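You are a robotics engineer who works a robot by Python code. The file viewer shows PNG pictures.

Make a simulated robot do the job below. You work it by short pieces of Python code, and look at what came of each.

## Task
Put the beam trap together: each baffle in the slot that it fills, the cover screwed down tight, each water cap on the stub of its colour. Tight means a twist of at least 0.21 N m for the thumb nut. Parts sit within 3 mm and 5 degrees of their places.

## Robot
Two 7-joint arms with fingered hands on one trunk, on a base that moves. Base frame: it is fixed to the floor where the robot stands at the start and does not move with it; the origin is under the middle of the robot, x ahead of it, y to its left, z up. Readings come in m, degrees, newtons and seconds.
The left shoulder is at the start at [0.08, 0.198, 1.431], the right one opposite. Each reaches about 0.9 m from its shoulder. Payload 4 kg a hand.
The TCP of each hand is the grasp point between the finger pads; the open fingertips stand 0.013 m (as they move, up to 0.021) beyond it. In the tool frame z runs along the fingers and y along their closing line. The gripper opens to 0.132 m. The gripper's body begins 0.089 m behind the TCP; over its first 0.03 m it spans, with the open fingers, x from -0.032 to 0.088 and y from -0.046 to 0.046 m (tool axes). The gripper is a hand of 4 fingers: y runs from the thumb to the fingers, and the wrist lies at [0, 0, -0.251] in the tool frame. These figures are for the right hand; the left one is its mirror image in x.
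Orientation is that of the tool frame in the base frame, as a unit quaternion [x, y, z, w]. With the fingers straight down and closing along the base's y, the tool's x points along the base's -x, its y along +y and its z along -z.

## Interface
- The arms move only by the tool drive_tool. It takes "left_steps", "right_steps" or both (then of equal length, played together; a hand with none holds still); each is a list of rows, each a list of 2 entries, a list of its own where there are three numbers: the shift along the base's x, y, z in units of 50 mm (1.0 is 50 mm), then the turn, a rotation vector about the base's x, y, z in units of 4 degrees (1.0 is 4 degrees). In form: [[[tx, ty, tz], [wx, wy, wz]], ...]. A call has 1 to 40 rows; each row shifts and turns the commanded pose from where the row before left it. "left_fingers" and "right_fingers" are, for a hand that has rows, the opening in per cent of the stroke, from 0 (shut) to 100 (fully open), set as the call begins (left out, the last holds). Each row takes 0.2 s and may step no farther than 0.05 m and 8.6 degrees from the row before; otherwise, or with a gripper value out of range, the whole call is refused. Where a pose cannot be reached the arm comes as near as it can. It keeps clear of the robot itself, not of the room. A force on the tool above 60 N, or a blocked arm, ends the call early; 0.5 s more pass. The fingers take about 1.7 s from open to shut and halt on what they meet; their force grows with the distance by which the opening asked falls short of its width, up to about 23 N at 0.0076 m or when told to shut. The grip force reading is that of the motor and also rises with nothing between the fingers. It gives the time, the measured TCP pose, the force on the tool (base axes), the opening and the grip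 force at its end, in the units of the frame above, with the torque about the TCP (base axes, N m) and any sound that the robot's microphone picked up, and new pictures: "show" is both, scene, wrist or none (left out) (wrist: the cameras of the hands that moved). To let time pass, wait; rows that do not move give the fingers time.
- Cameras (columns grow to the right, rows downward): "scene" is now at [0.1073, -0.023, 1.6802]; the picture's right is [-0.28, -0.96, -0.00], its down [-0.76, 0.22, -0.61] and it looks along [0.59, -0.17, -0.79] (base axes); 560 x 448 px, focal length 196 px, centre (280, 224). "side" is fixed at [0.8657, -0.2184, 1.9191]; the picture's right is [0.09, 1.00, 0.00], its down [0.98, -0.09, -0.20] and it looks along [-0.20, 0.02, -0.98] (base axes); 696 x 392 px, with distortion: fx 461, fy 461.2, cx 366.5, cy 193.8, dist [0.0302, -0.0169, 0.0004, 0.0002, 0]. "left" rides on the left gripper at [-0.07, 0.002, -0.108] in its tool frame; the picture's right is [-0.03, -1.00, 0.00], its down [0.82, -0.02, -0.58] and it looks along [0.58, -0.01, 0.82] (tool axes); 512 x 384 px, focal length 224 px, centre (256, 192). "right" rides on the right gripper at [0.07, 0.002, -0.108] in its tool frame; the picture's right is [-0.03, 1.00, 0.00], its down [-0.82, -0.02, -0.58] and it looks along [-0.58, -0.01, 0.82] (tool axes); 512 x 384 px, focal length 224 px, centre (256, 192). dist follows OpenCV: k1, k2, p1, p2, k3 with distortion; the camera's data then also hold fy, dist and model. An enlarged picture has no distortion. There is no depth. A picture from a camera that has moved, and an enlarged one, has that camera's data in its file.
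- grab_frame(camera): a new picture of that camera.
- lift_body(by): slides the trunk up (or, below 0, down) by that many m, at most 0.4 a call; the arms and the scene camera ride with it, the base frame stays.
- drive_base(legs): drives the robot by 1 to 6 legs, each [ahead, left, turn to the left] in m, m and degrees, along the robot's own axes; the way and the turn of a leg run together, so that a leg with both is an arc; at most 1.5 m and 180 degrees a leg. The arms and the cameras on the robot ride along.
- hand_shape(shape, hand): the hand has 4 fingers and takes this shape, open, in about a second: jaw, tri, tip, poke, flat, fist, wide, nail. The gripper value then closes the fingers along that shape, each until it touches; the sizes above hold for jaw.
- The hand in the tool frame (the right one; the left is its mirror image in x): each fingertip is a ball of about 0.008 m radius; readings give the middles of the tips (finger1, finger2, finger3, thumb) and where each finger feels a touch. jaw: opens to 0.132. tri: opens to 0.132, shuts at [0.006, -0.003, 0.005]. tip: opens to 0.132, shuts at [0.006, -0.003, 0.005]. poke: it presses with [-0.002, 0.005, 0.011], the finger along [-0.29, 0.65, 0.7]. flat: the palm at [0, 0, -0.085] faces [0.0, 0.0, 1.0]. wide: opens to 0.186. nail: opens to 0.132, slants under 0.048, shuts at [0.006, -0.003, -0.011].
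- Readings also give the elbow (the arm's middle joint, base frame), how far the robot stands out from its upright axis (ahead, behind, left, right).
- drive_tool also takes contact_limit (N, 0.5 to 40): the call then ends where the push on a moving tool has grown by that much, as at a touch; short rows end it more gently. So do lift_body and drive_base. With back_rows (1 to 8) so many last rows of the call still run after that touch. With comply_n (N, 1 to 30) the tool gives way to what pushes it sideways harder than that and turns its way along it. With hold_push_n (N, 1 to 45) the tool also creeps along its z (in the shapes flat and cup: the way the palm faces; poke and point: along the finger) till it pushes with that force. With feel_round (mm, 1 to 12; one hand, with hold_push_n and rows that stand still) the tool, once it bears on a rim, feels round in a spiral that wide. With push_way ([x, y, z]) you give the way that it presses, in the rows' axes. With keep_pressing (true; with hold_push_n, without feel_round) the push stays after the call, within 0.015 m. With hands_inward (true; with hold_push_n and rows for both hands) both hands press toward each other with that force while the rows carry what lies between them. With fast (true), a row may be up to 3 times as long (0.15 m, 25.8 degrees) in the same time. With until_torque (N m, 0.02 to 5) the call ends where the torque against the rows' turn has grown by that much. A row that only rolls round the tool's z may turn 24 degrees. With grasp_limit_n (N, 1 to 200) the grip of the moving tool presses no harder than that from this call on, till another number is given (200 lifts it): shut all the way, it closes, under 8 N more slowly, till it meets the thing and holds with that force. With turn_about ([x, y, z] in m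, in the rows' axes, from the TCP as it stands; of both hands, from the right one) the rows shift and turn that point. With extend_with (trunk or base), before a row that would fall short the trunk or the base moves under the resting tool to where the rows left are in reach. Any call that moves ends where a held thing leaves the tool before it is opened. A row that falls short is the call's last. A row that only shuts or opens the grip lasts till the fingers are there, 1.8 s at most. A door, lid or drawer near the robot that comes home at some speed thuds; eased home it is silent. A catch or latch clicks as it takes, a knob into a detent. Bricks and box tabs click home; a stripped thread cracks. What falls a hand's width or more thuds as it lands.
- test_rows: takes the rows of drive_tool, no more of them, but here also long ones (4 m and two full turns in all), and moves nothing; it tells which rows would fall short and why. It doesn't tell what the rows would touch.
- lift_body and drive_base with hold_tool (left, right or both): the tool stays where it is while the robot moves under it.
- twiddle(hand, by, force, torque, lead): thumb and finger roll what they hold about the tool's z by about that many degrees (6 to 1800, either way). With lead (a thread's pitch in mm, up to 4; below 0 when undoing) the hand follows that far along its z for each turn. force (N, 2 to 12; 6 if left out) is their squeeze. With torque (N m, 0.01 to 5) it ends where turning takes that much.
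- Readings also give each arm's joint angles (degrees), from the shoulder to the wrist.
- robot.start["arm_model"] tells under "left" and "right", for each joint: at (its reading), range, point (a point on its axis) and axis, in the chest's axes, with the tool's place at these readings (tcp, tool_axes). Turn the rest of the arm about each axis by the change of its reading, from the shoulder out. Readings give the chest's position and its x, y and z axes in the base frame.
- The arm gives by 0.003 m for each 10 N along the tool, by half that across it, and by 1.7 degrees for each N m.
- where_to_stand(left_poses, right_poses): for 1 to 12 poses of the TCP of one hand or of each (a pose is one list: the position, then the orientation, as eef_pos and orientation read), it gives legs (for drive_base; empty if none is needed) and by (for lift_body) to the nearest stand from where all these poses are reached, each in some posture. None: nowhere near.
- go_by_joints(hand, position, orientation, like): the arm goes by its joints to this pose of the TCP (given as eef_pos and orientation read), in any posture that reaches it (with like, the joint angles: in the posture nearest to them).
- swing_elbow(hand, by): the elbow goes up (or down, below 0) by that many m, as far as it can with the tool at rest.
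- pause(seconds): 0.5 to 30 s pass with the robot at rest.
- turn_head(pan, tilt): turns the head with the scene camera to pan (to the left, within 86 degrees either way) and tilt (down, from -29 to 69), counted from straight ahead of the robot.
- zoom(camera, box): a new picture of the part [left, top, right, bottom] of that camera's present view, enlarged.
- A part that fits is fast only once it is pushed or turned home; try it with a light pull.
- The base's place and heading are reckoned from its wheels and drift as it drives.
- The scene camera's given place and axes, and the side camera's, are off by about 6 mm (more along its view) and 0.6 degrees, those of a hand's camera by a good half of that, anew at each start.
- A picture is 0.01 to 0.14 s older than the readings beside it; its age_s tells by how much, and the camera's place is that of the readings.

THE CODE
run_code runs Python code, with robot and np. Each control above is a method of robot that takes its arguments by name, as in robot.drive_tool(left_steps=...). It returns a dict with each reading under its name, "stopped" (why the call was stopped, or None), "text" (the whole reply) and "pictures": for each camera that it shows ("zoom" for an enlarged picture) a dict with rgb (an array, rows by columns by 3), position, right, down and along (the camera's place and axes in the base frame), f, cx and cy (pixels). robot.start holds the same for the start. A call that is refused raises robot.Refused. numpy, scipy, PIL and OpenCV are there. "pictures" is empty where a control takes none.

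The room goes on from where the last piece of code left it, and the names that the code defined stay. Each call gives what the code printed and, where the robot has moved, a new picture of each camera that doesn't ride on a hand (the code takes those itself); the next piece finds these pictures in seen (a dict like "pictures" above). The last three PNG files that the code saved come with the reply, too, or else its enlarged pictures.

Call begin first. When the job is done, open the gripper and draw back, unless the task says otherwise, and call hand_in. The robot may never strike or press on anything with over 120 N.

Request:
begin()

```text
The code runs in /workdir/runs/start0.
t: 0.0
left_eef_pos: [0.3859, 0.0517, 1.0404]
left_orientation: [0.0, 1.0, 0.001, -0.001]
left_wrist_force: [1.0, -0.4, 0.2]
left_moment: [0.04, -0.01, -0.01]
left_finger_gap: 0.1319
left_gripper_force: 0.1
left_shape: jaw
left_fingertips: [[-0.0183, 0.0735, 0.005], [0.0179, 0.0736, 0.0055], [0.0183, -0.074, 0.0053], [-0.018, -0.0743, 0.0042]]
left_joint angles: [-25.5, -32.6, 74.4, 75.0, 110.3, 159.0, -134.2]
left_elbow: [0.1215, 0.1755, 1.1878]
right_eef_pos: [0.3428, -0.3049, 1.0034]
right_orientation: [0.001, 1.0, 0.001, 0.0]
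right_wrist_force: [0.3, 0.8, 0.2]
right_moment: [0.0, 0.0, -0.02]
right_finger_gap: 0.1317
right_gripper_force: 0.1
right_shape: jaw
right_fingertips: [[0.0177, 0.074, 0.0048], [-0.0176, 0.0743, 0.005], [-0.0181, -0.0728, 0.0052], [0.0181, -0.074, 0.0051]]
right_joint angles: [22.2, -40.2, 63.1, 91.4, 63.4, -152.0, -48.8]
right_elbow: [0.0707, -0.1971, 1.1584]
trunk travel left (down, up): [-0.84, 0.0]
robot x, y, heading: [0.0032, -0.0024, -0.0]
stands out: [0.48, 0.275, 0.311, 0.388]
chest position: [0.0034, -0.0004, 1.4307]
chest axes: [[1.0, 0.0, -0.0011], [0.0, 1.0, 0.0004], [0.0011, -0.0004, 1.0]]
head pan, tilt: [-16.5, 52.0]
at 0 s; pictures: scene, side
```

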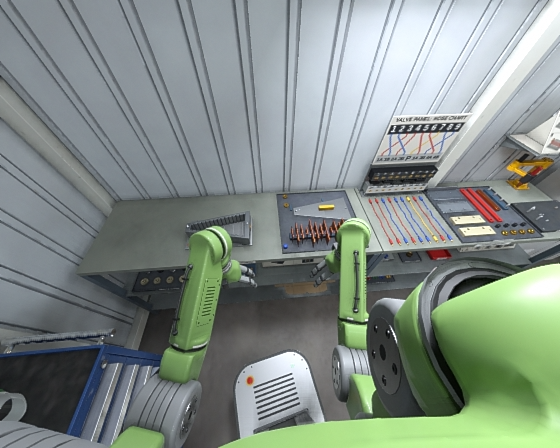

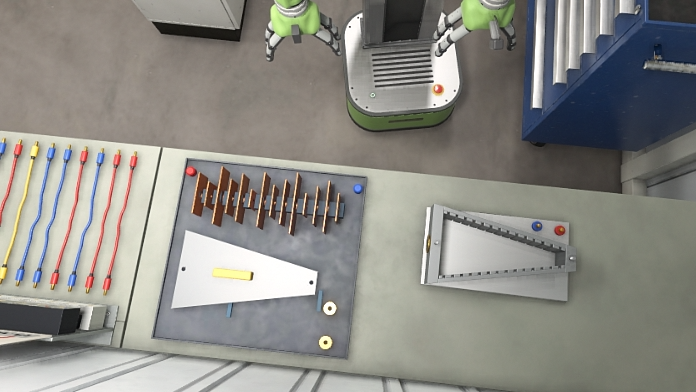

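```python
print(robot.start.keys())
print(robot.start['arm_model'])
from PIL import Image
r=robot.zoom(camera='side',box=[170,150,380,270]); Image.fromarray(r['pictures']['zoom']['rgb']).save('a.png')
print({k:v for k,v in r['pictures']['zoom'].items() if k!='rgb'}, r['pictures']['zoom']['rgb'].shape)
r=robot.zoom(camera='side',box=[405,190,595,310]); Image.fromarray(r['pictures']['zoom']['rgb']).save('b.png')
r=robot.zoom(camera='side',box=[150,225,370,365]); Image.fromarray(r['pictures']['zoom']['rgb']).save('c.png')
print(r['text'])
```

```text
dict_keys(['stopped', 'text', 't', 'left_eef_pos', 'left_orientation', 'left_wrist_force', 'left_moment', 'left_finger_gap', 'left_gripper_force', 'left_shape', 'left_fingertips', 'left_joint angles', 'left_elbow', 'right_eef_pos', 'right_orientation', 'right_wrist_force', 'right_moment', 'right_finger_gap', 'right_gripper_force', 'right_shape', 'right_fingertips', 'right_joint angles', 'right_elbow', 'trunk travel left (down, up)', 'robot x, y, heading', 'stands out', 'chest position', 'chest axes', 'head pan, tilt', 'pictures', 'arm_model'])
{'left': {'at': [-25.48, -32.63, 74.36, 75.03, 110.31, 159.03, -134.21], 'range': [[-107.0, 107.0], [-66.0, 124.0], [-26.0, 95.0], [2.0, 147.0], [-164.0, 164.0], [-164.0, 164.0], [-172.0, 172.0]], 'point': [[0.0784, 0.1982, 0.1002], [0.0785, 0.1982, 0.0001], [-0.0031, 0.237, -0.1414], [0.1222, 0.1774, -0.2426], [0.2155, 0.1329, -0.2307], [0.3827, 0.0532, -0.1371], [0.3827, 0.0532, -0.2071]], 'axis': [[-0.0011, 0.0004, 1.0], [-0.4301, -0.9028, -0.0001], [-0.4301, -0.9028, -0.0001], [-0.4301, -0.9028, -0.0001], [-0.8056, 0.3839, -0.4512], [-0.6045, 0.6209, 0.4991], [-0.0012, 0.0006, 1.0]], 'slides': [False, False, False, False, False, False, False], 'tcp': [0.383, 0.0531, -0.3884], 'tool_axes':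 [[-1.0, -0.0001, -0.0012], [-0.0002, 1.0, -0.0006], [0.0012, -0.0006, -1.0]]}, 'right': {'at': [22.21, -40.18, 63.13, 91.43, 63.44, -151.97, -48.76], 'range': [[-107.0, 107.0], [-66.0, 124.0], [-26.0, 95.0], [2.0, 147.0], [-164.0, 164.0], [-164.0, 164.0], [-172.0, 172.0]], 'point': [[0.0784, -0.1969, 0.1004], [0.0785, -0.1969, 0.0003], [-0.0217, -0.156, -0.1281], [0.0698, -0.1934, -0.2686], [0.1659, -0.2326, -0.261], [0.3408, -0.304, -0.1752], [0.3409, -0.3041, -0.2452]], 'axis': [[0.0011, -0.0004, -1.0], [-0.378, -0.9258, 0.0], [-0.378, -0.9258, 0.0], [-0.378, -0.9258, 0.0], [0.8428, -0.3441, 0.4138], [0.5719, -0.6517, -0.4982], [0.0019, -0.0014, -1.0]], 'slides': [False, False, False, False, False, False, False], 'tcp': [0.3413, -0.3044, -0.4265], 'tool_axes': [[-1.0, -0.0002, -0.0019], [-0.0002, 1.0, -0.0014], [0.0019, -0.0014, -1.0]]}}
{'position': array([ 0.8657, -0.2184,  1.9191]), 'right': array([0.0888, 0.996 , 0.    ]), 'down': array([ 0.9765, -0.0871, -0.1972]), 'along': array([-0.1964,  0.0175, -0.9804]), 'f': 1498.0, 'cx': 643.8, 'cy': 142.1, 'age_s': 0.09} (390, 696, 3)
2.79 times; it has an f, cx and cy of its own
at 0 s; pictures: a.png, b.png, c.png
```

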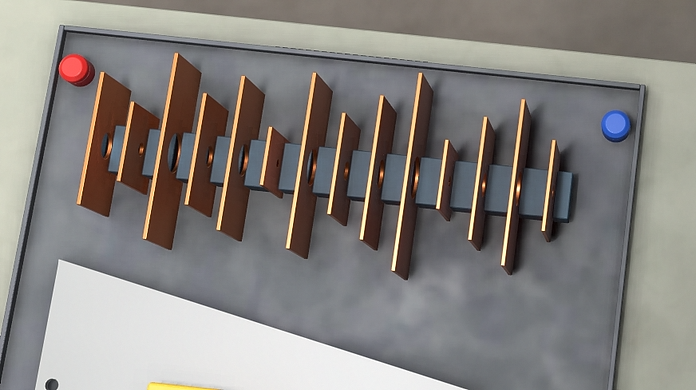

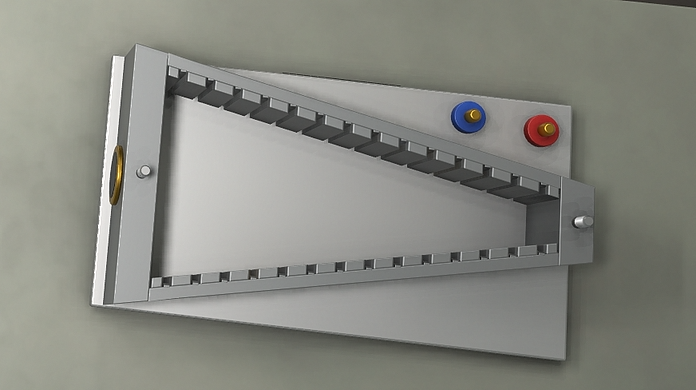

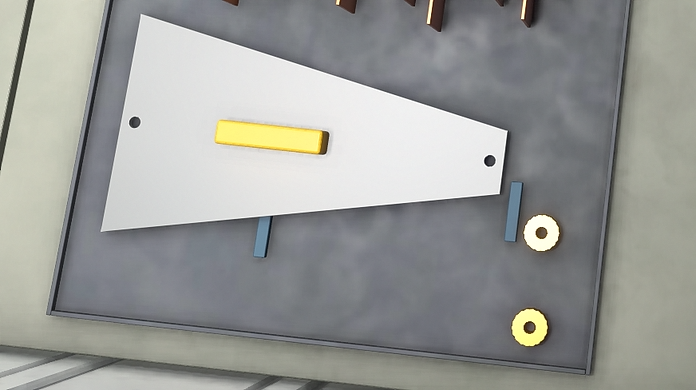

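```python
import cv2, pickle
from scipy.spatial.transform import Rotation as R
np.set_printoptions(precision=4,suppress=True,linewidth=150)
P={}
def Z(cam,box,name,scale=1):
    r=robot.zoom(camera=cam,box=[int(b) for b in box]); p=r['pictures']['zoom']; P[name]=p
    im=Image.fromarray(p['rgb'])
    if scale!=1: im=im.resize((int(im.width*scale),int(im.height*scale)),Image.BICUBIC)
    im.save(name+'.png'); return p
def ray(p,u,v):
    d=p['along']+p['right']*(u-p['cx'])/p['f']+p['down']*(v-p['cy'])/p['f']; return d/np.linalg.norm(d)
def onz(p,u,v,z):
    d=ray(p,u,v); return p['position']+d*(z-p['position'][2])/d[2]
def proj(p,X):
    X=np.asarray(X)-p['position']; w=X@p['along']
    return np.stack([p['cx']+p['f']*(X@p['right'])/w,p['cy']+p['f']*(X@p['down'])/w],-1)
def tri(obs):
    A=np.zeros((3,3));b=np.zeros(3)
    for p,u,v in obs:
        d=ray(p,u,v);M=np.eye(3)-np.outer(d,d);A+=M;b+=M@p['position']
    X=np.linalg.solve(A,b)
    return X,[np.round(proj(p,X)-[u,v],1) for p,u,v in obs]
Z('side',[415,195,515,295],'s1',2)
Z('side',[490,205,590,305],'s2',2)
Z('scene',[170,180,370,280],'sc1',2)
for k in P: print(k,{a:b for a,b in P[k].items() if a!='rgb'},P[k]['rgb'].shape)
```

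```text
s1 {'position': array([ 0.8657, -0.2184,  1.9191]), 'right': array([0.0888, 0.996 , 0.    ]), 'down': array([ 0.9765, -0.0871, -0.1972]), 'along': array([-0.1964,  0.0175, -0.9804]), 'f': 1798.8, 'cx': -35.5, 'cy': -4.7, 'age_s': 0.09} (390, 696, 3)
s2 {'position': array([ 0.8657, -0.2184,  1.9191]), 'right': array([0.0888, 0.996 , 0.    ]), 'down': array([ 0.9765, -0.0871, -0.1972]), 'along': array([-0.1964,  0.0175, -0.9804]), 'f': 1801.8, 'cx': -326.6, 'cy': -43.4, 'age_s': 0.09} (390, 696, 3)
sc1 {'position': array([ 0.1073, -0.023 ,  1.6802]), 'right': array([-0.2833, -0.959 , -0.0001]), 'down': array([-0.7568,  0.2236, -0.6142]), 'along': array([ 0.5891, -0.1739, -0.7891]), 'f': 549.9, 'cx': 308.0, 'cy': 207.2, 'age_s': 0.106} (448, 560, 3)
at 0 s; pictures: s1.png, s2.png, sc1.png
```

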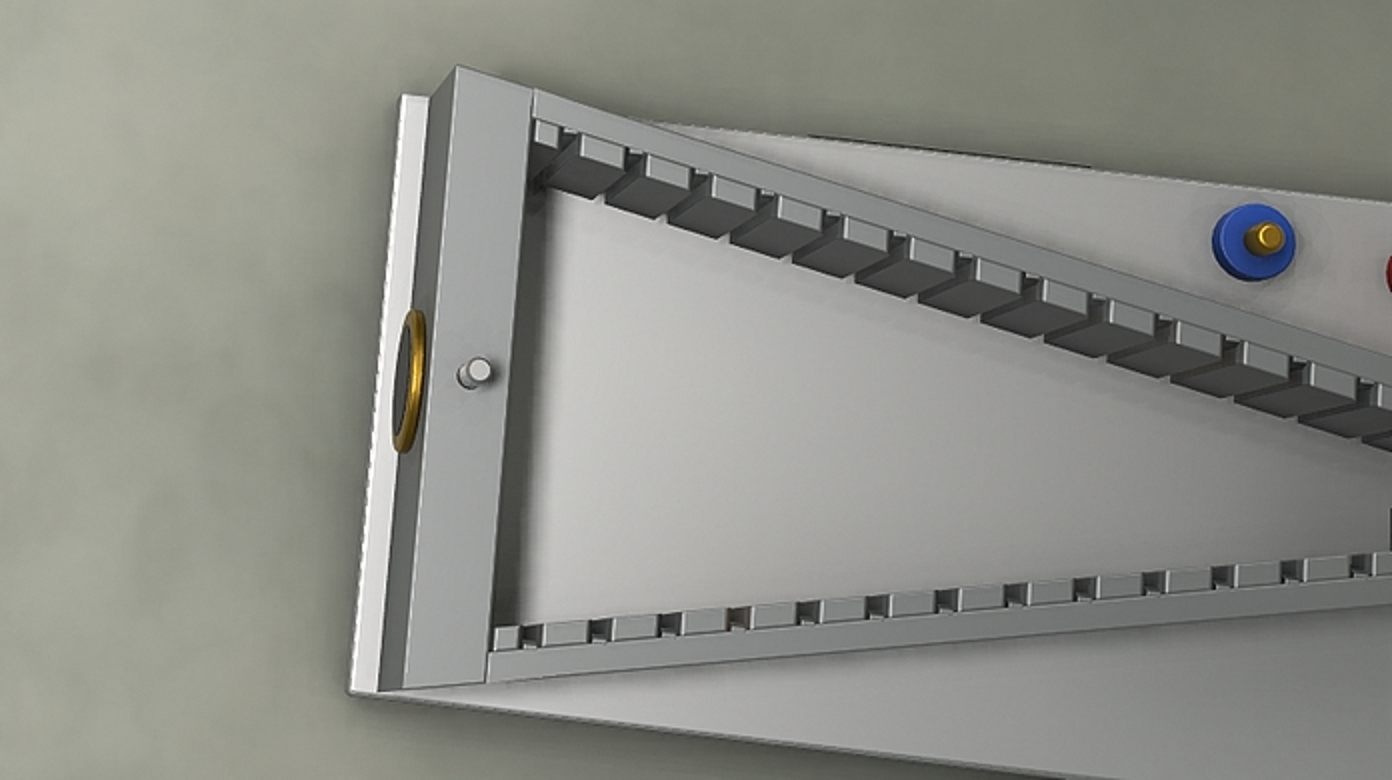

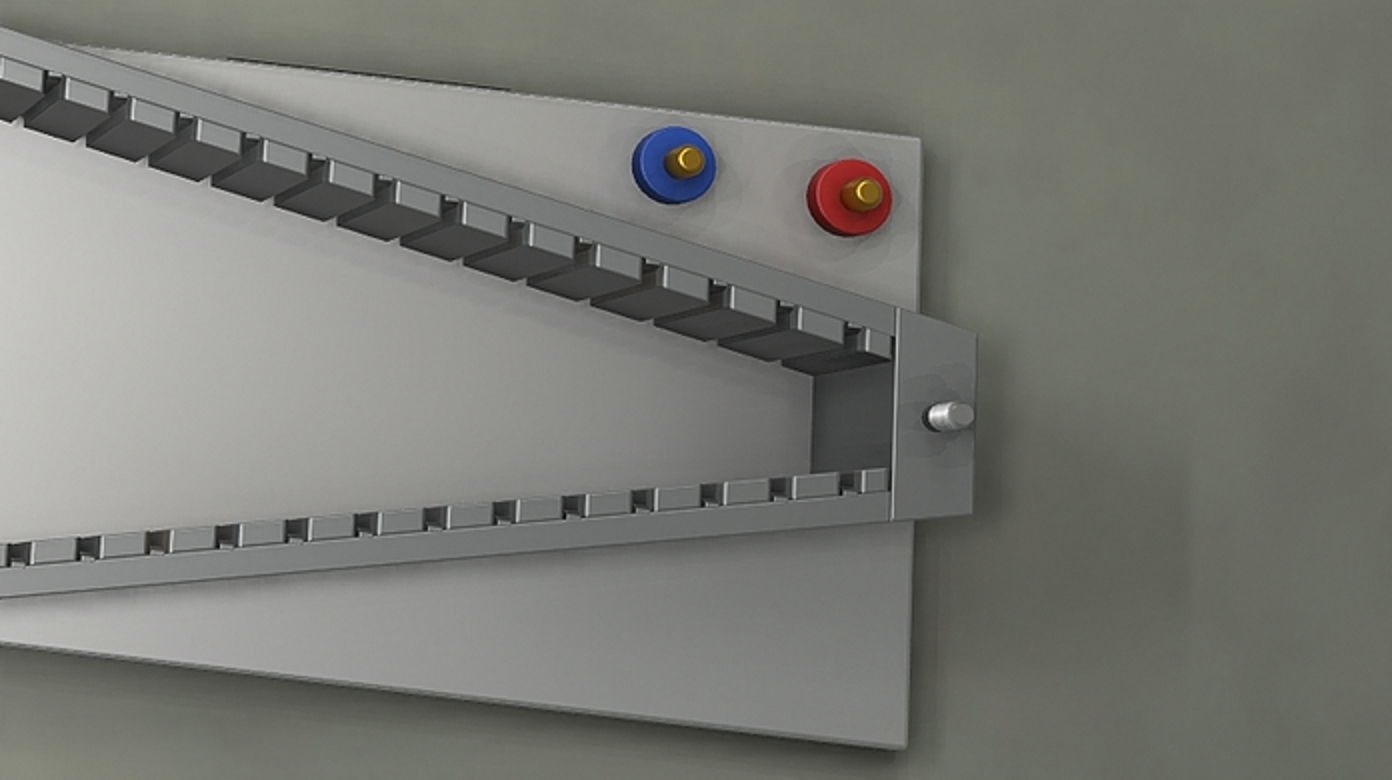

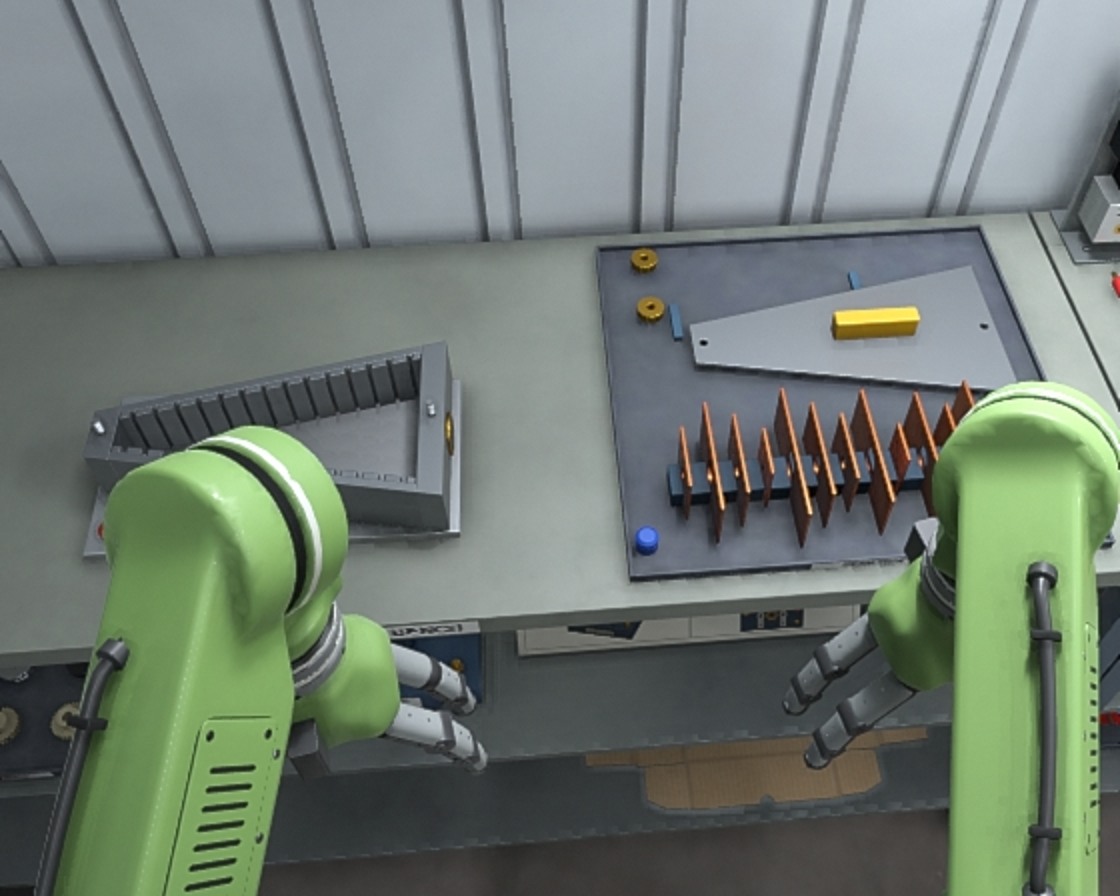

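```python
s1,s2,sc=P['s1'],P['s2'],P['sc1']
c=Z('side',[150,225,370,365],'c'); a=Z('side',[170,150,380,270],'a')
def T(name,*obs):
    X,e=tri(obs); print(name,X,e); return X
T('stud wide top',(s1,479/2,370/2),(sc,431/2,405/2))
T('stud narrow top',(s2,960/2,414/2),(sc,97/2,424/2))
T('corner far wide top',(s1,403/2,686/2),(sc,445/2,342/2))
T('corner near wide top',(s1,457/2,66/2),(sc,443/2,495/2))
T('base near narrow',(s2,920/2,138/2),(sc,83/2,553/2))
T('nut1',(c,541,233),(sc,650/2,305/2))
T('nut2',(c,530,327),(sc,644/2,257/2))
T('cover hole narrow',(c,489,160),(sc,704/2,342/2))
T('cover hole wide',(c,134,122),(sc,984/2,326/2))
T('blue cap',(a,616,124),(sc,647/2,537/2))
T('baffle13 near',(a,523,100),(sc,720/2,509/2))
T('baffle13 far',(a,503,266),(sc,705/2,403/2))
T('tray far corner',(c,591,373),(sc,598/2,247/2))
T('tray near corner',(a,645,86),(sc,631/2,577/2))
print(robot.start['text'])
```

```text
stud wide top [ 0.7818 -0.043   0.8563] [array([8.4, 0.8]), array([2.6, 0. ])]
stud narrow top [0.8441 0.2613 0.8603] [array([ 9.4, -0.1]), array([3. , 0.3])]
corner far wide top [ 0.8711 -0.073   0.8409] [array([10. ,  1.1]), array([2.9, 0. ])]
corner near wide top [ 0.6881 -0.0353  0.8399] [array([9.4, 0.8]), array([ 3.2, -0. ])]
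base near narrow [0.7557 0.2989 0.7863] [array([11.5, -0.5]), array([4. , 0.2])]
nut1 [ 0.9097 -0.305   0.7881] [array([6.2, 1.1]), array([ 2.4, -0.2])]
nut2 [ 0.9853 -0.3208  0.7873] [array([5.3, 0.9]), array([ 1.9, -0.2])]
cover hole narrow [ 0.8446 -0.346   0.7834] [array([5.9, 1.1]), array([ 2.3, -0.2])]
cover hole wide [ 0.7846 -0.6543  0.7773] [array([5.7, 1.5]), array([ 2.3, -0.5])]
blue cap [ 0.6241 -0.2125  0.7857] [array([7.7, 1.4]), array([ 3.2, -0.2])]
baffle13 near [ 0.6093 -0.2788  0.8277] [array([9.8, 2.1]), array([ 4. , -0.4])]
baffle13 far [ 0.7314 -0.3046  0.8278] [array([7. , 1.4]), array([ 2.6, -0.2])]
tray far corner [ 1.0276 -0.2751  0.7766] [array([2.9, 0.5]), array([ 1. , -0.1])]
tray near corner [ 0.5932 -0.1873  0.7744] [array([7.5, 1.3]), array([ 3.2, -0.2])]
t: 0.0
left_eef_pos: [0.3859, 0.0517, 1.0404]
left_orientation: [0.0, 1.0, 0.001, -0.001]
left_wrist_force: [1.0, -0.4, 0.2]
left_moment: [0.04, -0.01, -0.01]
left_finger_gap: 0.1319
left_gripper_force: 0.1
left_shape: jaw
left_fingertips: [[-0.0183, 0.0735, 0.005], [0.0179, 0.0736, 0.0055], [0.0183, -0.074, 0.0053], [-0.018, -0.0743, 0.0042]]
left_joint angles: [-25.5, -32.6, 74.4, 75.0, 110.3, 159.0, -134.2]
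left_elbow: [0.1215, 0.1755, 1.1878]
right_eef_pos: [0.3428, -0.3049, 1.0034]
right_orientation: [0.001, 1.0, 0.001, 0.0]
right_wrist_force: [0.3, 0.8, 0.2]
right_moment: [0.0, 0.0, -0.02]
right_finger_gap: 0.1317
right_gripper_force: 0.1
right_shape: jaw
right_fingertips: [[0.0177, 0.074, 0.0048], [-0.0176, 0.0743, 0.005], [-0.0181, -0.0728, 0.0052], [0.0181, -0.074, 0.0051]]
right_joint angles: [22.2, -40.2, 63.1, 91.4, 63.4, -152.0, -48.8]
right_elbow: [0.0707, -0.1971, 1.1584]
trunk travel left (down, up): [-0.84, 0.0]
robot x, y, heading: [0.0032, -0.0024, -0.0]
stands out: [0.48, 0.275, 0.311, 0.388]
chest position: [0.0034, -0.0004, 1.4307]
chest axes: [[1.0, 0.0, -0.0011], [0.0, 1.0, 0.0004], [0.0011, -0.0004, 1.0]]
head pan, tilt: [-16.5, 52.0]
at 0 s; pictures: c.png, a.png
```

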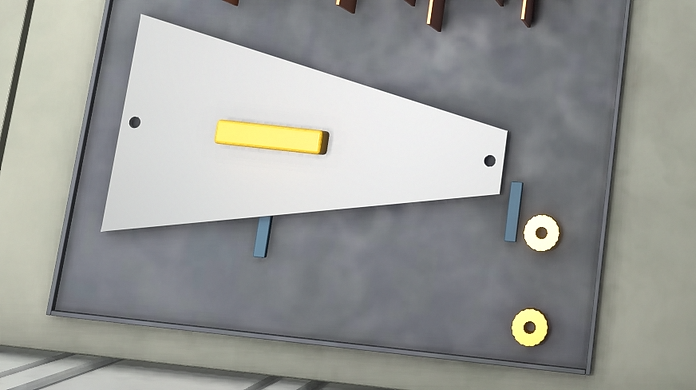

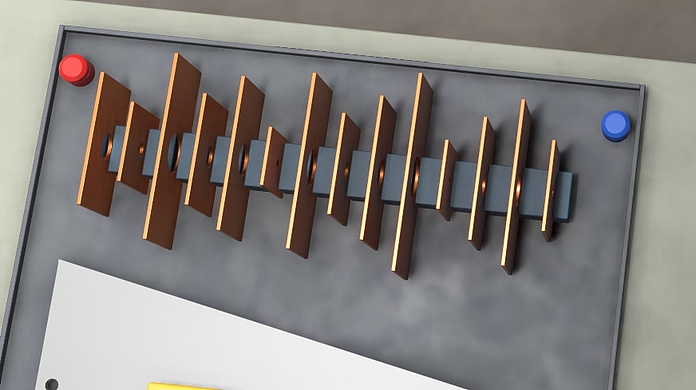

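```python
import time
p=Z('side',[300,0,696,220],'fl',2)
p2=Z('side',[60,0,460,220],'fl2',2)
r=robot.grab_frame(camera='right'); Image.fromarray(r['pictures']['right']['rgb']).resize((1024,768),Image.BICUBIC).save('rr.png'); print({a:b for a,b in r['pictures']['right'].items() if a!='rgb'})
def Rdown(yaw):  # tool down, closing along base y rotated by yaw
    return R.from_euler('z',yaw,degrees=True)*R.from_quat([0,1,0,0])
q=Rdown(-11.6).as_quat().tolist()
poses=[[0.60,-0.62,0.82]+q,[0.60,-0.62,0.92]+q,[0.84,0.24,0.84]+q,[0.84,0.24,0.92]+q,[0.67,-0.27,0.82]+q]
for h in ['left','right']:
    try:
        r=robot.where_to_stand(**{h+'_poses':poses}); print(h,r['text'])
    except Exception as e: print(e)
```

```text
{'position': array([ 0.2721, -0.3045,  1.1105]), 'right': array([ 0.0246,  0.9997, -0.0009]), 'down': array([ 0.8162, -0.0196,  0.5775]), 'along': array([ 0.5773, -0.0149, -0.8163]), 'f': 223.7, 'cx': 256.0, 'cy': 192.0, 'age_s': 0.099}
left legs: [[0.225, -0.15, 0.0], [0.0, 0.0, -60.0]]
by: -0.2
right legs: [[0.3, 0.0, 0.0], [0.0, 0.0, 30.0]]
by: -0.2
at 0 s; pictures: scene, side, fl.png, fl2.png, rr.png
```

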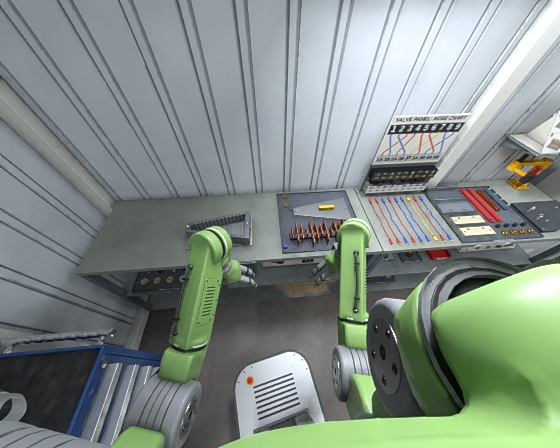

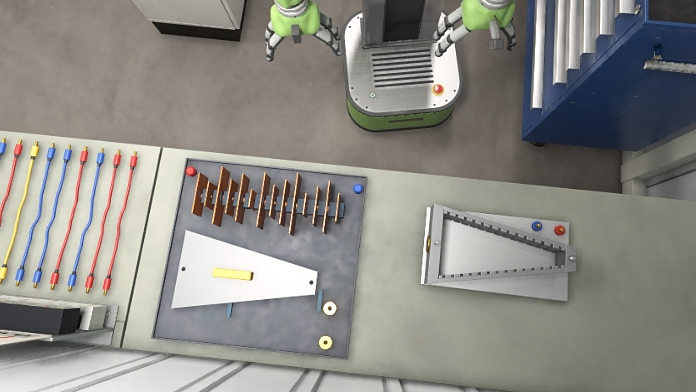

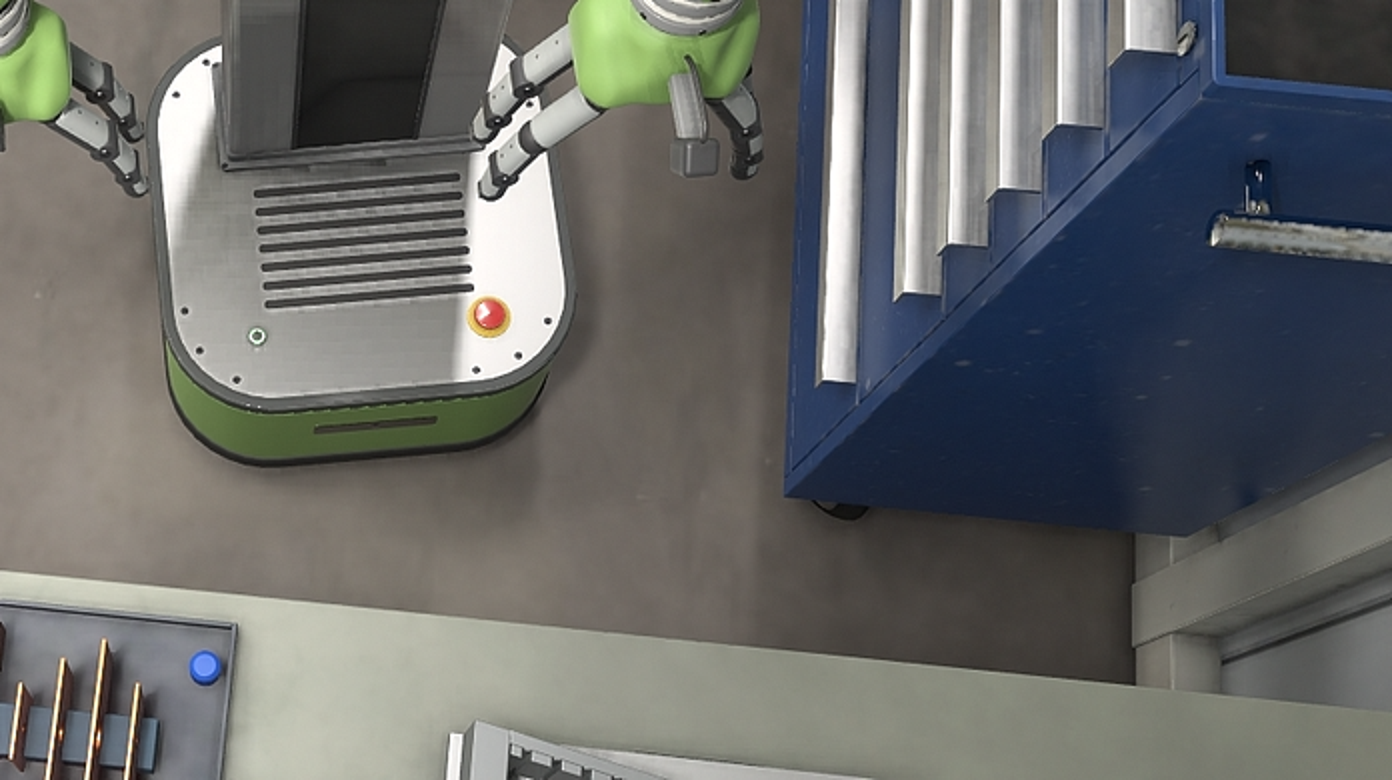

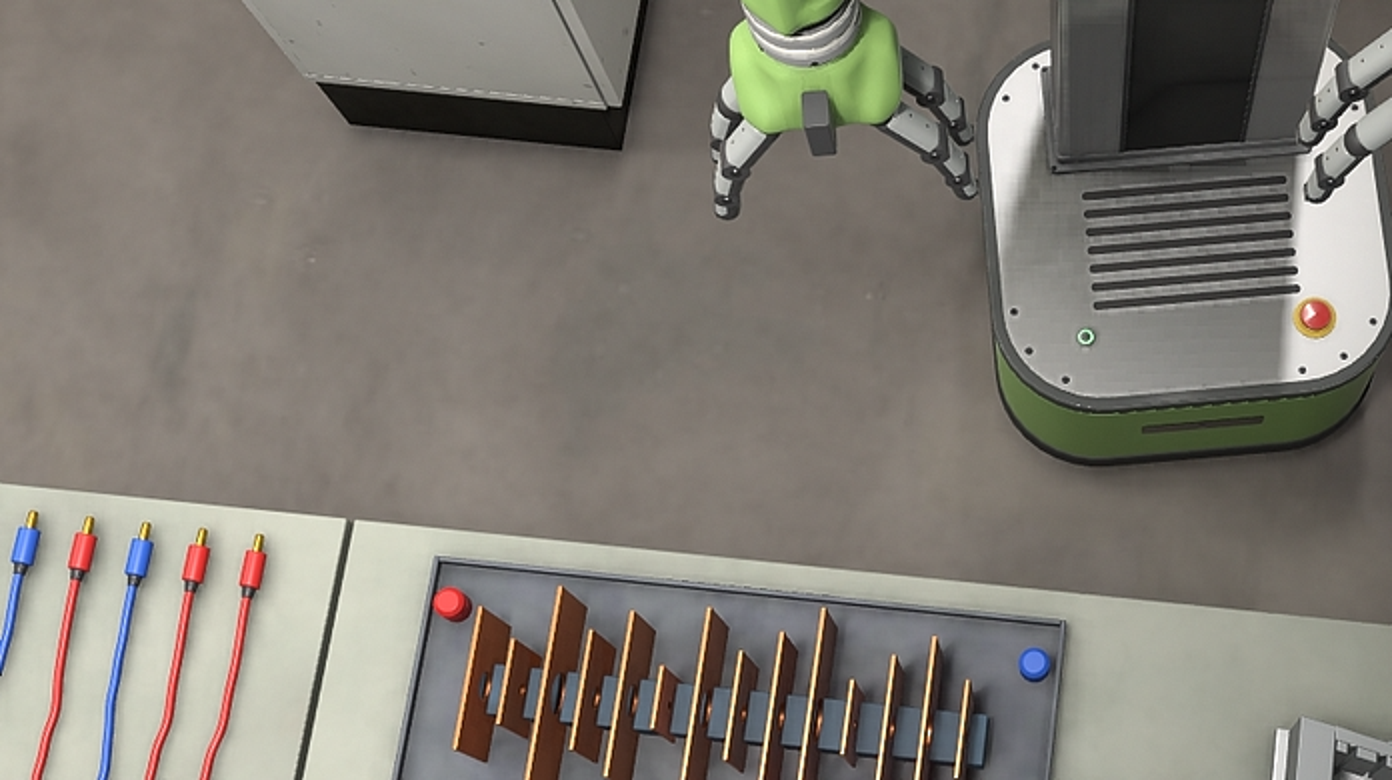

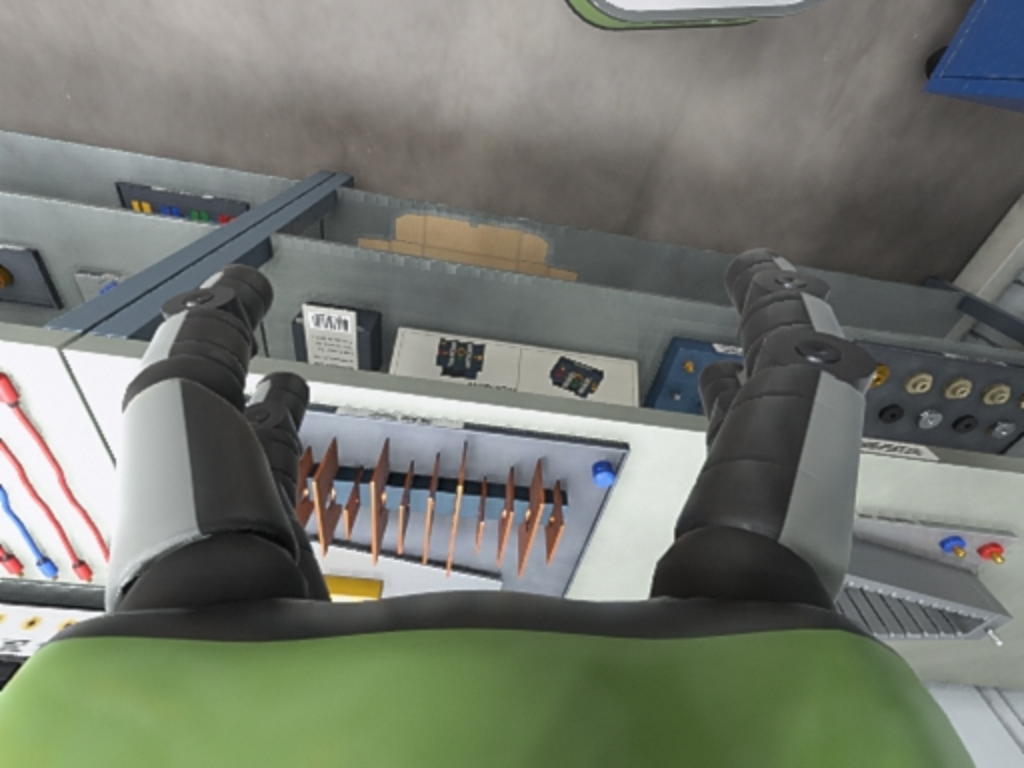

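```python
fl=P['fl']; fl2=P['fl2']; S0=robot.start['pictures']['scene']
rr=robot.grab_frame(camera='right')['pictures']['right']
T('estop',(fl,489/2,313/2),(S0,250,380.5))
for z in (0.0,0.03): print('base bottom',z,[onz(fl,u/2,v/2,z) for u,v in [(260,465),(450,452),(200,440),(520,415)]])
for z in (0.25,0.3): print('base top',z,[onz(fl,u/2,v/2,z) for u,v in [(270,410),(480,397),(163,310),(576,290),(190,385),(550,365)]])
T('cart bottom corner',(fl,785/2,496/2),(rr,928/2,92/2))
print('cart top', [onz(fl,1205/2,98/2,z) for z in (0.8,0.9,1.0)], [onz(S0,104,344,z) for z in (0.8,0.9,1.0)])
print('shelf', [onz(rr,u/2,v/2,z) for z in (0.05,0.1,0.15) for u,v in [(350,188),(900,280)]])
print('edge', [onz(fl2,u/2,v/2,0.77) for u,v in [(355,520),(1390,622)]], onz(fl,1390/2,710/2,0.77))
print('cabinet', onz(fl2,622/2,150/2,0), onz(fl2,352/2,124/2,0))
r=robot.turn_head(pan=60,tilt=55); Image.fromarray(r['pictures']['scene']['rgb']).save('h1.png')
r=robot.turn_head(pan=-70,tilt=55); Image.fromarray(r['pictures']['scene']['rgb']).save('h2.png')
r=robot.turn_head(pan=-10,tilt=60)
```

```text
estop [0.1385 0.1371 0.2347] [array([4.8, 0.2]), array([ 1.8, -0.2])]
base bottom 0.0 [array([ 0.209 , -0.1297,  0.    ]), array([0.2131, 0.1049, 0.    ]), array([ 0.1702, -0.2005,  0.    ]), array([0.173 , 0.1967, 0.    ])]
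base bottom 0.03 [array([ 0.2193, -0.1311,  0.03  ]), array([0.2233, 0.0999, 0.03  ]), array([ 0.1811, -0.2008,  0.03  ]), array([0.1838, 0.1903, 0.03  ])]
base top 0.25 [array([ 0.2337, -0.1249,  0.25  ]), array([0.239 , 0.1022, 0.25  ]), array([ 0.1086, -0.2304,  0.25  ]), array([0.1254, 0.2214, 0.25  ]), array([ 0.1976, -0.2083,  0.25  ]), array([0.2094, 0.1821, 0.25  ])]
base top 0.3 [array([ 0.2526, -0.1277,  0.3   ]), array([0.2578, 0.0926, 0.3   ]), array([ 0.1313, -0.2301,  0.3   ]), array([0.1476, 0.2082, 0.3   ]), array([ 0.2176, -0.2086,  0.3   ]), array([0.229 , 0.1701, 0.3   ])]
cart bottom corner [0.3323 0.4713 0.1054] [array([ 1.4, -1.9]), array([-1.7,  1.1])]
cart top [array([0.2577, 0.5677, 0.8   ]), array([0.312 , 0.4975, 0.9   ]), array([0.3664, 0.4272, 1.    ])] [array([0.395 , 0.5985, 0.8   ]), array([0.3623, 0.5279, 0.9   ]), array([0.3296, 0.4573, 1.    ])]
shelf [array([ 0.4813, -0.6699,  0.05  ]), array([0.7279, 0.6504, 0.05  ]), array([ 0.4714, -0.6527,  0.1   ]), array([0.7064, 0.6054, 0.1   ]), array([ 0.4615, -0.6354,  0.15  ]), array([0.6849, 0.5604, 0.15  ])]
edge [array([ 0.4676, -0.71  ,  0.77  ]), array([0.6125, 0.0428, 0.77  ])] [0.7269 0.6218 0.77  ]
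cabinet [-0.2697 -0.6933 -0.    ] [-0.3379 -1.0419  0.    ]
at 6 s; pictures: scene, side, h1.png, h2.png
```

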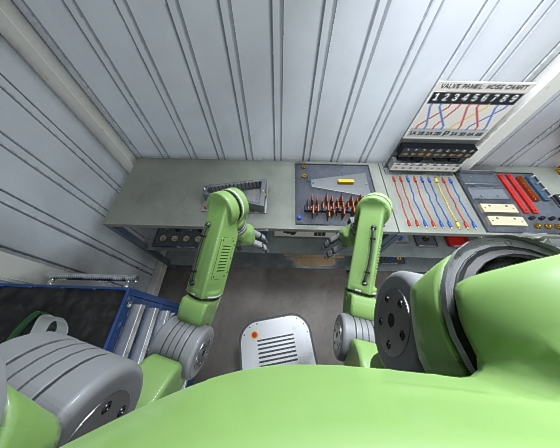

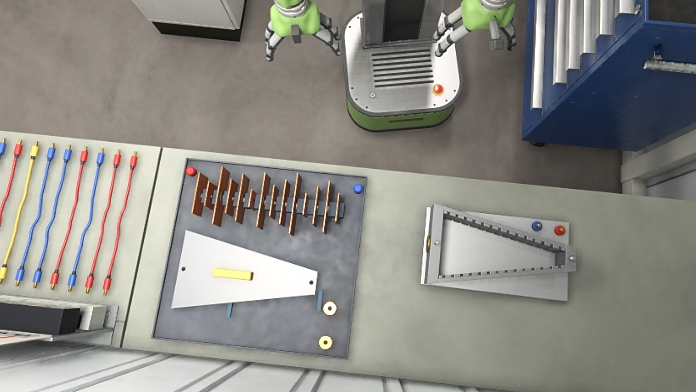

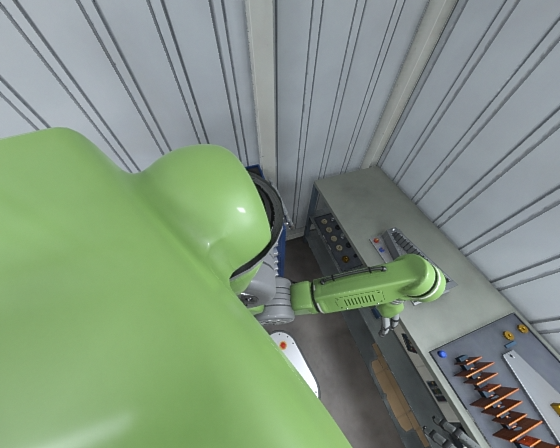

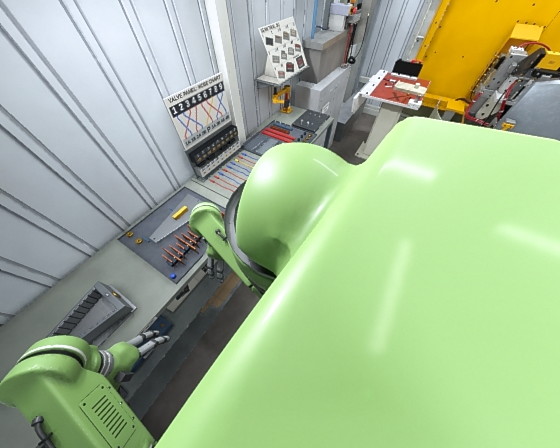

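```python
LAST=[r]
def upd(r):
    LAST[0]=r; return r
def pose(h,r=None):
    r=r or LAST[0]
    return np.array(r[h+'_eef_pos']),R.from_quat(r[h+'_orientation'])
def mkrows(dp,dR,step=0.04,astep=7.0,nmin=1,ease=True):
    rv=dR.as_rotvec(degrees=True) if isinstance(dR,R) else np.array(dR,float)
    dp=np.array(dp,float)
    n=int(max(nmin,np.ceil(np.linalg.norm(dp)/step),np.ceil(np.linalg.norm(rv)/astep)))
    w=np.ones(n)
    if ease and n>=3:
        w=np.array([0.3,0.7]+[1.0]*(n-2)+[0.7,0.3])
    w=w/w.sum()
    return [[(dp*k/0.05).tolist(),(rv*k/4).tolist()] for k in w]
ZR=[[0,0,0],[0,0,0]]
def st(h,r=None):
    r=r or LAST[0]; p,q=pose(h,r)
    e=(q*R.from_quat([0,1,0,0]).inv()).as_euler('xyz',degrees=True)
    print(h,'t',r['t'],'p',p,'rpy',np.round(e,2),'F',r[h+'_wrist_force'],'M',r[h+'_moment'],'gap',r[h+'_finger_gap'],'gf',r[h+'_gripper_force'],'stop',r['stopped'])
def drive(h,rows,fingers=None,**kw):
    a={h+'_steps':rows}
    if fingers is not None: a[h+'_fingers']=float(fingers)
    r=upd(robot.drive_tool(**a,**kw))
    if r['stopped']: print('STOPPED:',r['stopped'])
    return r
def goto(h,p=None,q=None,step=0.04,astep=7.0,fingers=None,**kw):
    p0,q0=pose(h)
    p=p0 if p is None else np.array(p,float); q=q0 if q is None else q
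    rows=mkrows(p-p0,q*q0.inv(),step,astep)
    while len(rows)>40:
        r=drive(h,rows[:38],fingers,**kw); rows=rows[38:]
        if r['stopped']: return r
    return drive(h,rows,fingers,**kw)
def test(h,p,q):
    p0,q0=pose(h); rows=mkrows(np.array(p)-p0,q*q0.inv(),0.045,8,ease=False)
    return robot.test_rows(**{h+'_steps':rows})['text']
AM=robot.start['arm_model']
def fk(h,ang):
    m=AM[h]; Rr=R.identity(); t=np.zeros(3); pts=[]
    for i in range(7):
        a=np.array(m['axis'][i]); pt=np.array(m['point'][i]); pts.append(Rr.apply(pt)+t)
        Ri=R.from_rotvec(a/np.linalg.norm(a)*np.radians(ang[i]-m['at'][i]))
        t=Rr.apply(pt-Ri.apply(pt))+t; Rr=Rr*Ri
    return Rr.apply(m['tcp'])+t, Rr*R.from_matrix(np.array(m['tool_axes']).T), np.array(pts)
print(fk('right',AM['right']['at'])[:2][0])
print(test('left',[0.33,0.30,1.16],Rdown(0)))
print(test('right',[0.36,-0.30,1.15],Rdown(0)))
print(r['text'])
```

```text
[ 0.3413 -0.3044 -0.4265]
left hand would fall short: row 4, 5, 6, 7 (row 4: joint 3, 6 at its end (1 is at the shoulder); short by 0.041 m and 0.0 degrees; no clear posture reaches the last pose from here; it does with the base -0.2 m ahead and 0.0 to the left; it does with the tool turned by [21.0, -21.0, 0.0] degrees about the base axes; with extend_with the robot looks for a place from which the rows are in reach)
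left fingertips at the last pose, as now bent (base frame): [[0.346, 0.375, 1.156], [0.31, 0.375, 1.156], [0.31, 0.227, 1.156], [0.346, 0.227, 1.157]]
right hand would fall short: row 1, 2, 3, 4 (row 1: the arm would meet the robot's body; short by 0.022 m and 0.0 degrees; no clear posture reaches the last pose from here; it does with the base -0.141 m ahead and 0.141 to the left; it does with the tool turned by [0.0, -30.0, 0.0] degrees about the base axes; with extend_with the robot looks for a place from which the rows are in reach)
right fingertips at the last pose, as now bent (base frame): [[0.341, -0.226, 1.144], [0.377, -0.226, 1.144], [0.378, -0.374, 1.145], [0.342, -0.374, 1.145]]
t: 6.1
left_eef_pos: [0.386, 0.0518, 1.0404]
left_orientation: [0.0, 1.0, 0.001, -0.001]
left_wrist_force: [-0.2, -0.6, -0.1]
left_moment: [0.01, -0.03, 0.0]
left_finger_gap: 0.1319
left_gripper_force: 0.1
left_shape: jaw
left_fingertips: [[-0.0183, 0.0735, 0.005], [0.0179, 0.0736, 0.0055], [0.0183, -0.074, 0.0053], [-0.018, -0.0743, 0.0042]]
left_joint angles: [-25.5, -32.6, 74.4, 74.9, 110.3, 159.1, -134.3]
left_elbow: [0.1253, 0.1747, 1.1881]
right_eef_pos: [0.3429, -0.3051, 1.0038]
right_orientation: [0.001, 1.0, 0.001, -0.001]
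right_wrist_force: [1.4, 0.3, 0.3]
right_moment: [0.03, 0.0, 0.01]
right_finger_gap: 0.1317
right_gripper_force: 0.1
right_shape: jaw
right_fingertips: [[0.0177, 0.074, 0.0048], [-0.0176, 0.0743, 0.005], [-0.0181, -0.0728, 0.0052], [0.0181, -0.074, 0.0051]]
right_joint angles: [22.2, -40.2, 63.3, 91.2, 63.6, -152.1, -48.6]
right_elbow: [0.0707, -0.1971, 1.1584]
trunk travel left (down, up): [-0.84, 0.0]
robot x, y, heading: [0.0032, -0.0024, -0.0]
stands out: [0.48, 0.275, 0.311, 0.388]
chest position: [0.0034, -0.0004, 1.4307]
chest axes: [[1.0, 0.0, -0.0011], [0.0, 1.0, 0.0005], [0.0011, -0.0005, 1.0]]
head pan, tilt: [-10.0, 60.1]
at 6 s; pictures: scene, side
```

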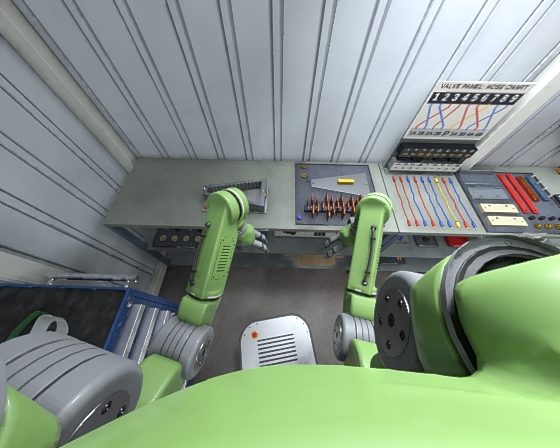

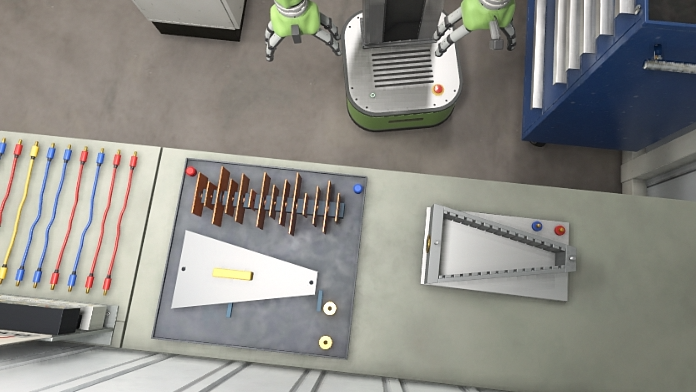

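```python
from scipy.optimize import least_squares
def ik(h,p,q,a0,margin=4):
    rg=np.array(AM[h]['range']); lo=rg[:,0]+margin; hi=rg[:,1]-margin
    a0=np.clip(a0,lo+1e-3,hi-1e-3)
    def f(a):
        P_,Q_,_=fk(h,a); return np.r_[(P_-p)*100,(Q_*q.inv()).as_rotvec()*30,(a-a0)*1e-3]
    s=least_squares(f,a0,bounds=(lo,hi),max_nfev=60)
    return s.x,np.linalg.norm(s.fun[:6])
def chk(u0,w0,hd,zc,pts,yaw=0):
    a=np.array(AM['right']['at']); Rb=R.from_euler('z',hd,degrees=True)
    for (u,w,z) in pts:
        p=Rb.inv().apply([u-u0,w-w0,z-zc]); q=Rb.inv()*Rdown(yaw)
        a,e=ik('right',p,q,a); el=Rb.apply(fk('right',a)[2][3])+[u0,w0,zc]
        print((u,w,z),np.round(a),round(e,2),'elbow',np.round(el,2))
t0=time.time()
pts=[(0.71,-0.3,0.93),(0.71,-0.49,0.93),(0.71,-0.49,0.81),(0.71,-0.3,0.81),(0.71,-0.13,0.81),(0.71,-0.13,0.93),(0.77,-0.04,0.93),(0.775,0.135,0.93),(0.775,0.135,0.84),(0.775,0.41,0.93),(0.775,0.41,0.84)]
chk(0.29,0.08,30,1.33,pts); print(time.time()-t0)
chk(0.29,0.10,20,1.30,pts)
```

```text
(0.71, -0.3, 0.93) [  74.  -25.   66.   76.   71. -160.  -64.] 0.0 elbow [ 0.5  -0.1   1.07]
(0.71, -0.49, 0.93) [  90.   18.   38.   56.   58. -145.  -92.] 0.0 elbow [ 0.56 -0.23  1.1 ]
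(0.71, -0.49, 0.81) [  90.   21.   21.   53.   39. -116. -111.] 0.0 elbow [ 0.56 -0.22  1.07]
(0.71, -0.3, 0.81) [  74.  -16.   38.   82.   47. -130.  -88.] 0.0 elbow [ 0.49 -0.09  1.03]
(0.71, -0.13, 0.81) [  47.  -35.   42.   95.   46. -128.  -61.] 0.0 elbow [ 0.42 -0.04  1.03]
(0.71, -0.13, 0.93) [  47.  -52.   78.   88.   62. -151.  -45.] 0.0 elbow [ 0.43 -0.04  1.09]
(0.77, -0.04, 0.93) [  28.  -43.   81.   74.   60. -148.  -28.] 0.0 elbow [ 0.47 -0.05  1.1 ]
(0.775, 0.135, 0.93) [  -0.  -30.   82.   59.   56. -143.   -4.] 0.0 elbow [ 0.52 -0.02  1.11]
(0.775, 0.135, 0.84) [  -0.  -26.   66.   60.   44. -124.  -16.] 0.0 elbow [ 0.51 -0.02  1.07]
(0.775, 0.41, 0.93) [ -25.   30.   42.   28.   43. -124.    8.] 0.0 elbow [0.6  0.16 1.17]
(0.775, 0.41, 0.84) [ -25.   34.   27.   27.   34. -106.   -1.] 0.0 elbow [0.6  0.16 1.14]
2.617772102355957
(0.71, -0.3, 0.93) [  61.  -26.   78.   65.   71. -160.  -60.] 0.0 elbow [ 0.49 -0.11  1.07]
(0.71, -0.49, 0.93) [  77.   18.   46.   49.   60. -147.  -88.] 0.0 elbow [ 0.55 -0.24  1.1 ]
(0.71, -0.49, 0.81) [  77.   20.   28.   49.   41. -120. -106.] 0.0 elbow [ 0.54 -0.23  1.06]
(0.71, -0.3, 0.81) [  61.  -18.   48.   75.   49. -134.  -81.] 0.0 elbow [ 0.48 -0.1   1.01]
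(0.71, -0.13, 0.81) [  34.  -37.   55.   87.   49. -133.  -56.] 0.0 elbow [ 0.42 -0.05  1.02]
(0.71, -0.13, 0.93) [  34.  -53.   90.   77.   64. -152.  -41.] 0.0 elbow [ 0.43 -0.06  1.09]
(0.77, -0.04, 0.93) [  17.  -40.   91.   62.   61. -149.  -26.] 0.0 elbow [ 0.48 -0.06  1.09]
(0.775, 0.135, 0.93) [  -9.  -25.   89.   47.   57. -144.   -4.] 0.0 elbow [ 0.52 -0.01  1.11]
(0.775, 0.135, 0.84) [  -9.  -23.   73.   51.   45. -127.  -16.] 0.0 elbow [ 0.51 -0.02  1.07]
(0.775, 0.41, 0.93) [ -34.   37.   40.   22.   43. -123.    7.] 0.0 elbow [0.59 0.16 1.17]
(0.775, 0.41, 0.84) [ -34.   41.   25.   22.   34. -107.   -2.] 0.0 elbow [0.6  0.17 1.14]
at 6 s; pictures: none, as the robot has not moved
```

```python
print(test('left',[0.44,0.40,1.13],Rdown(35)))
print(test('right',[0.42,-0.36,1.08],Rdown(-20)))
```

```text
every row is in reach
left fingertips at the last pose, as now bent (base frame): [[0.41, 0.472, 1.126], [0.381, 0.451, 1.126], [0.466, 0.33, 1.127], [0.495, 0.351, 1.127]]
every row is in reach
right fingertips at the last pose, as now bent (base frame): [[0.428, -0.284, 1.074], [0.462, -0.296, 1.074], [0.411, -0.435, 1.075], [0.377, -0.423, 1.075]]
at 6 s; pictures: scene, side
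```

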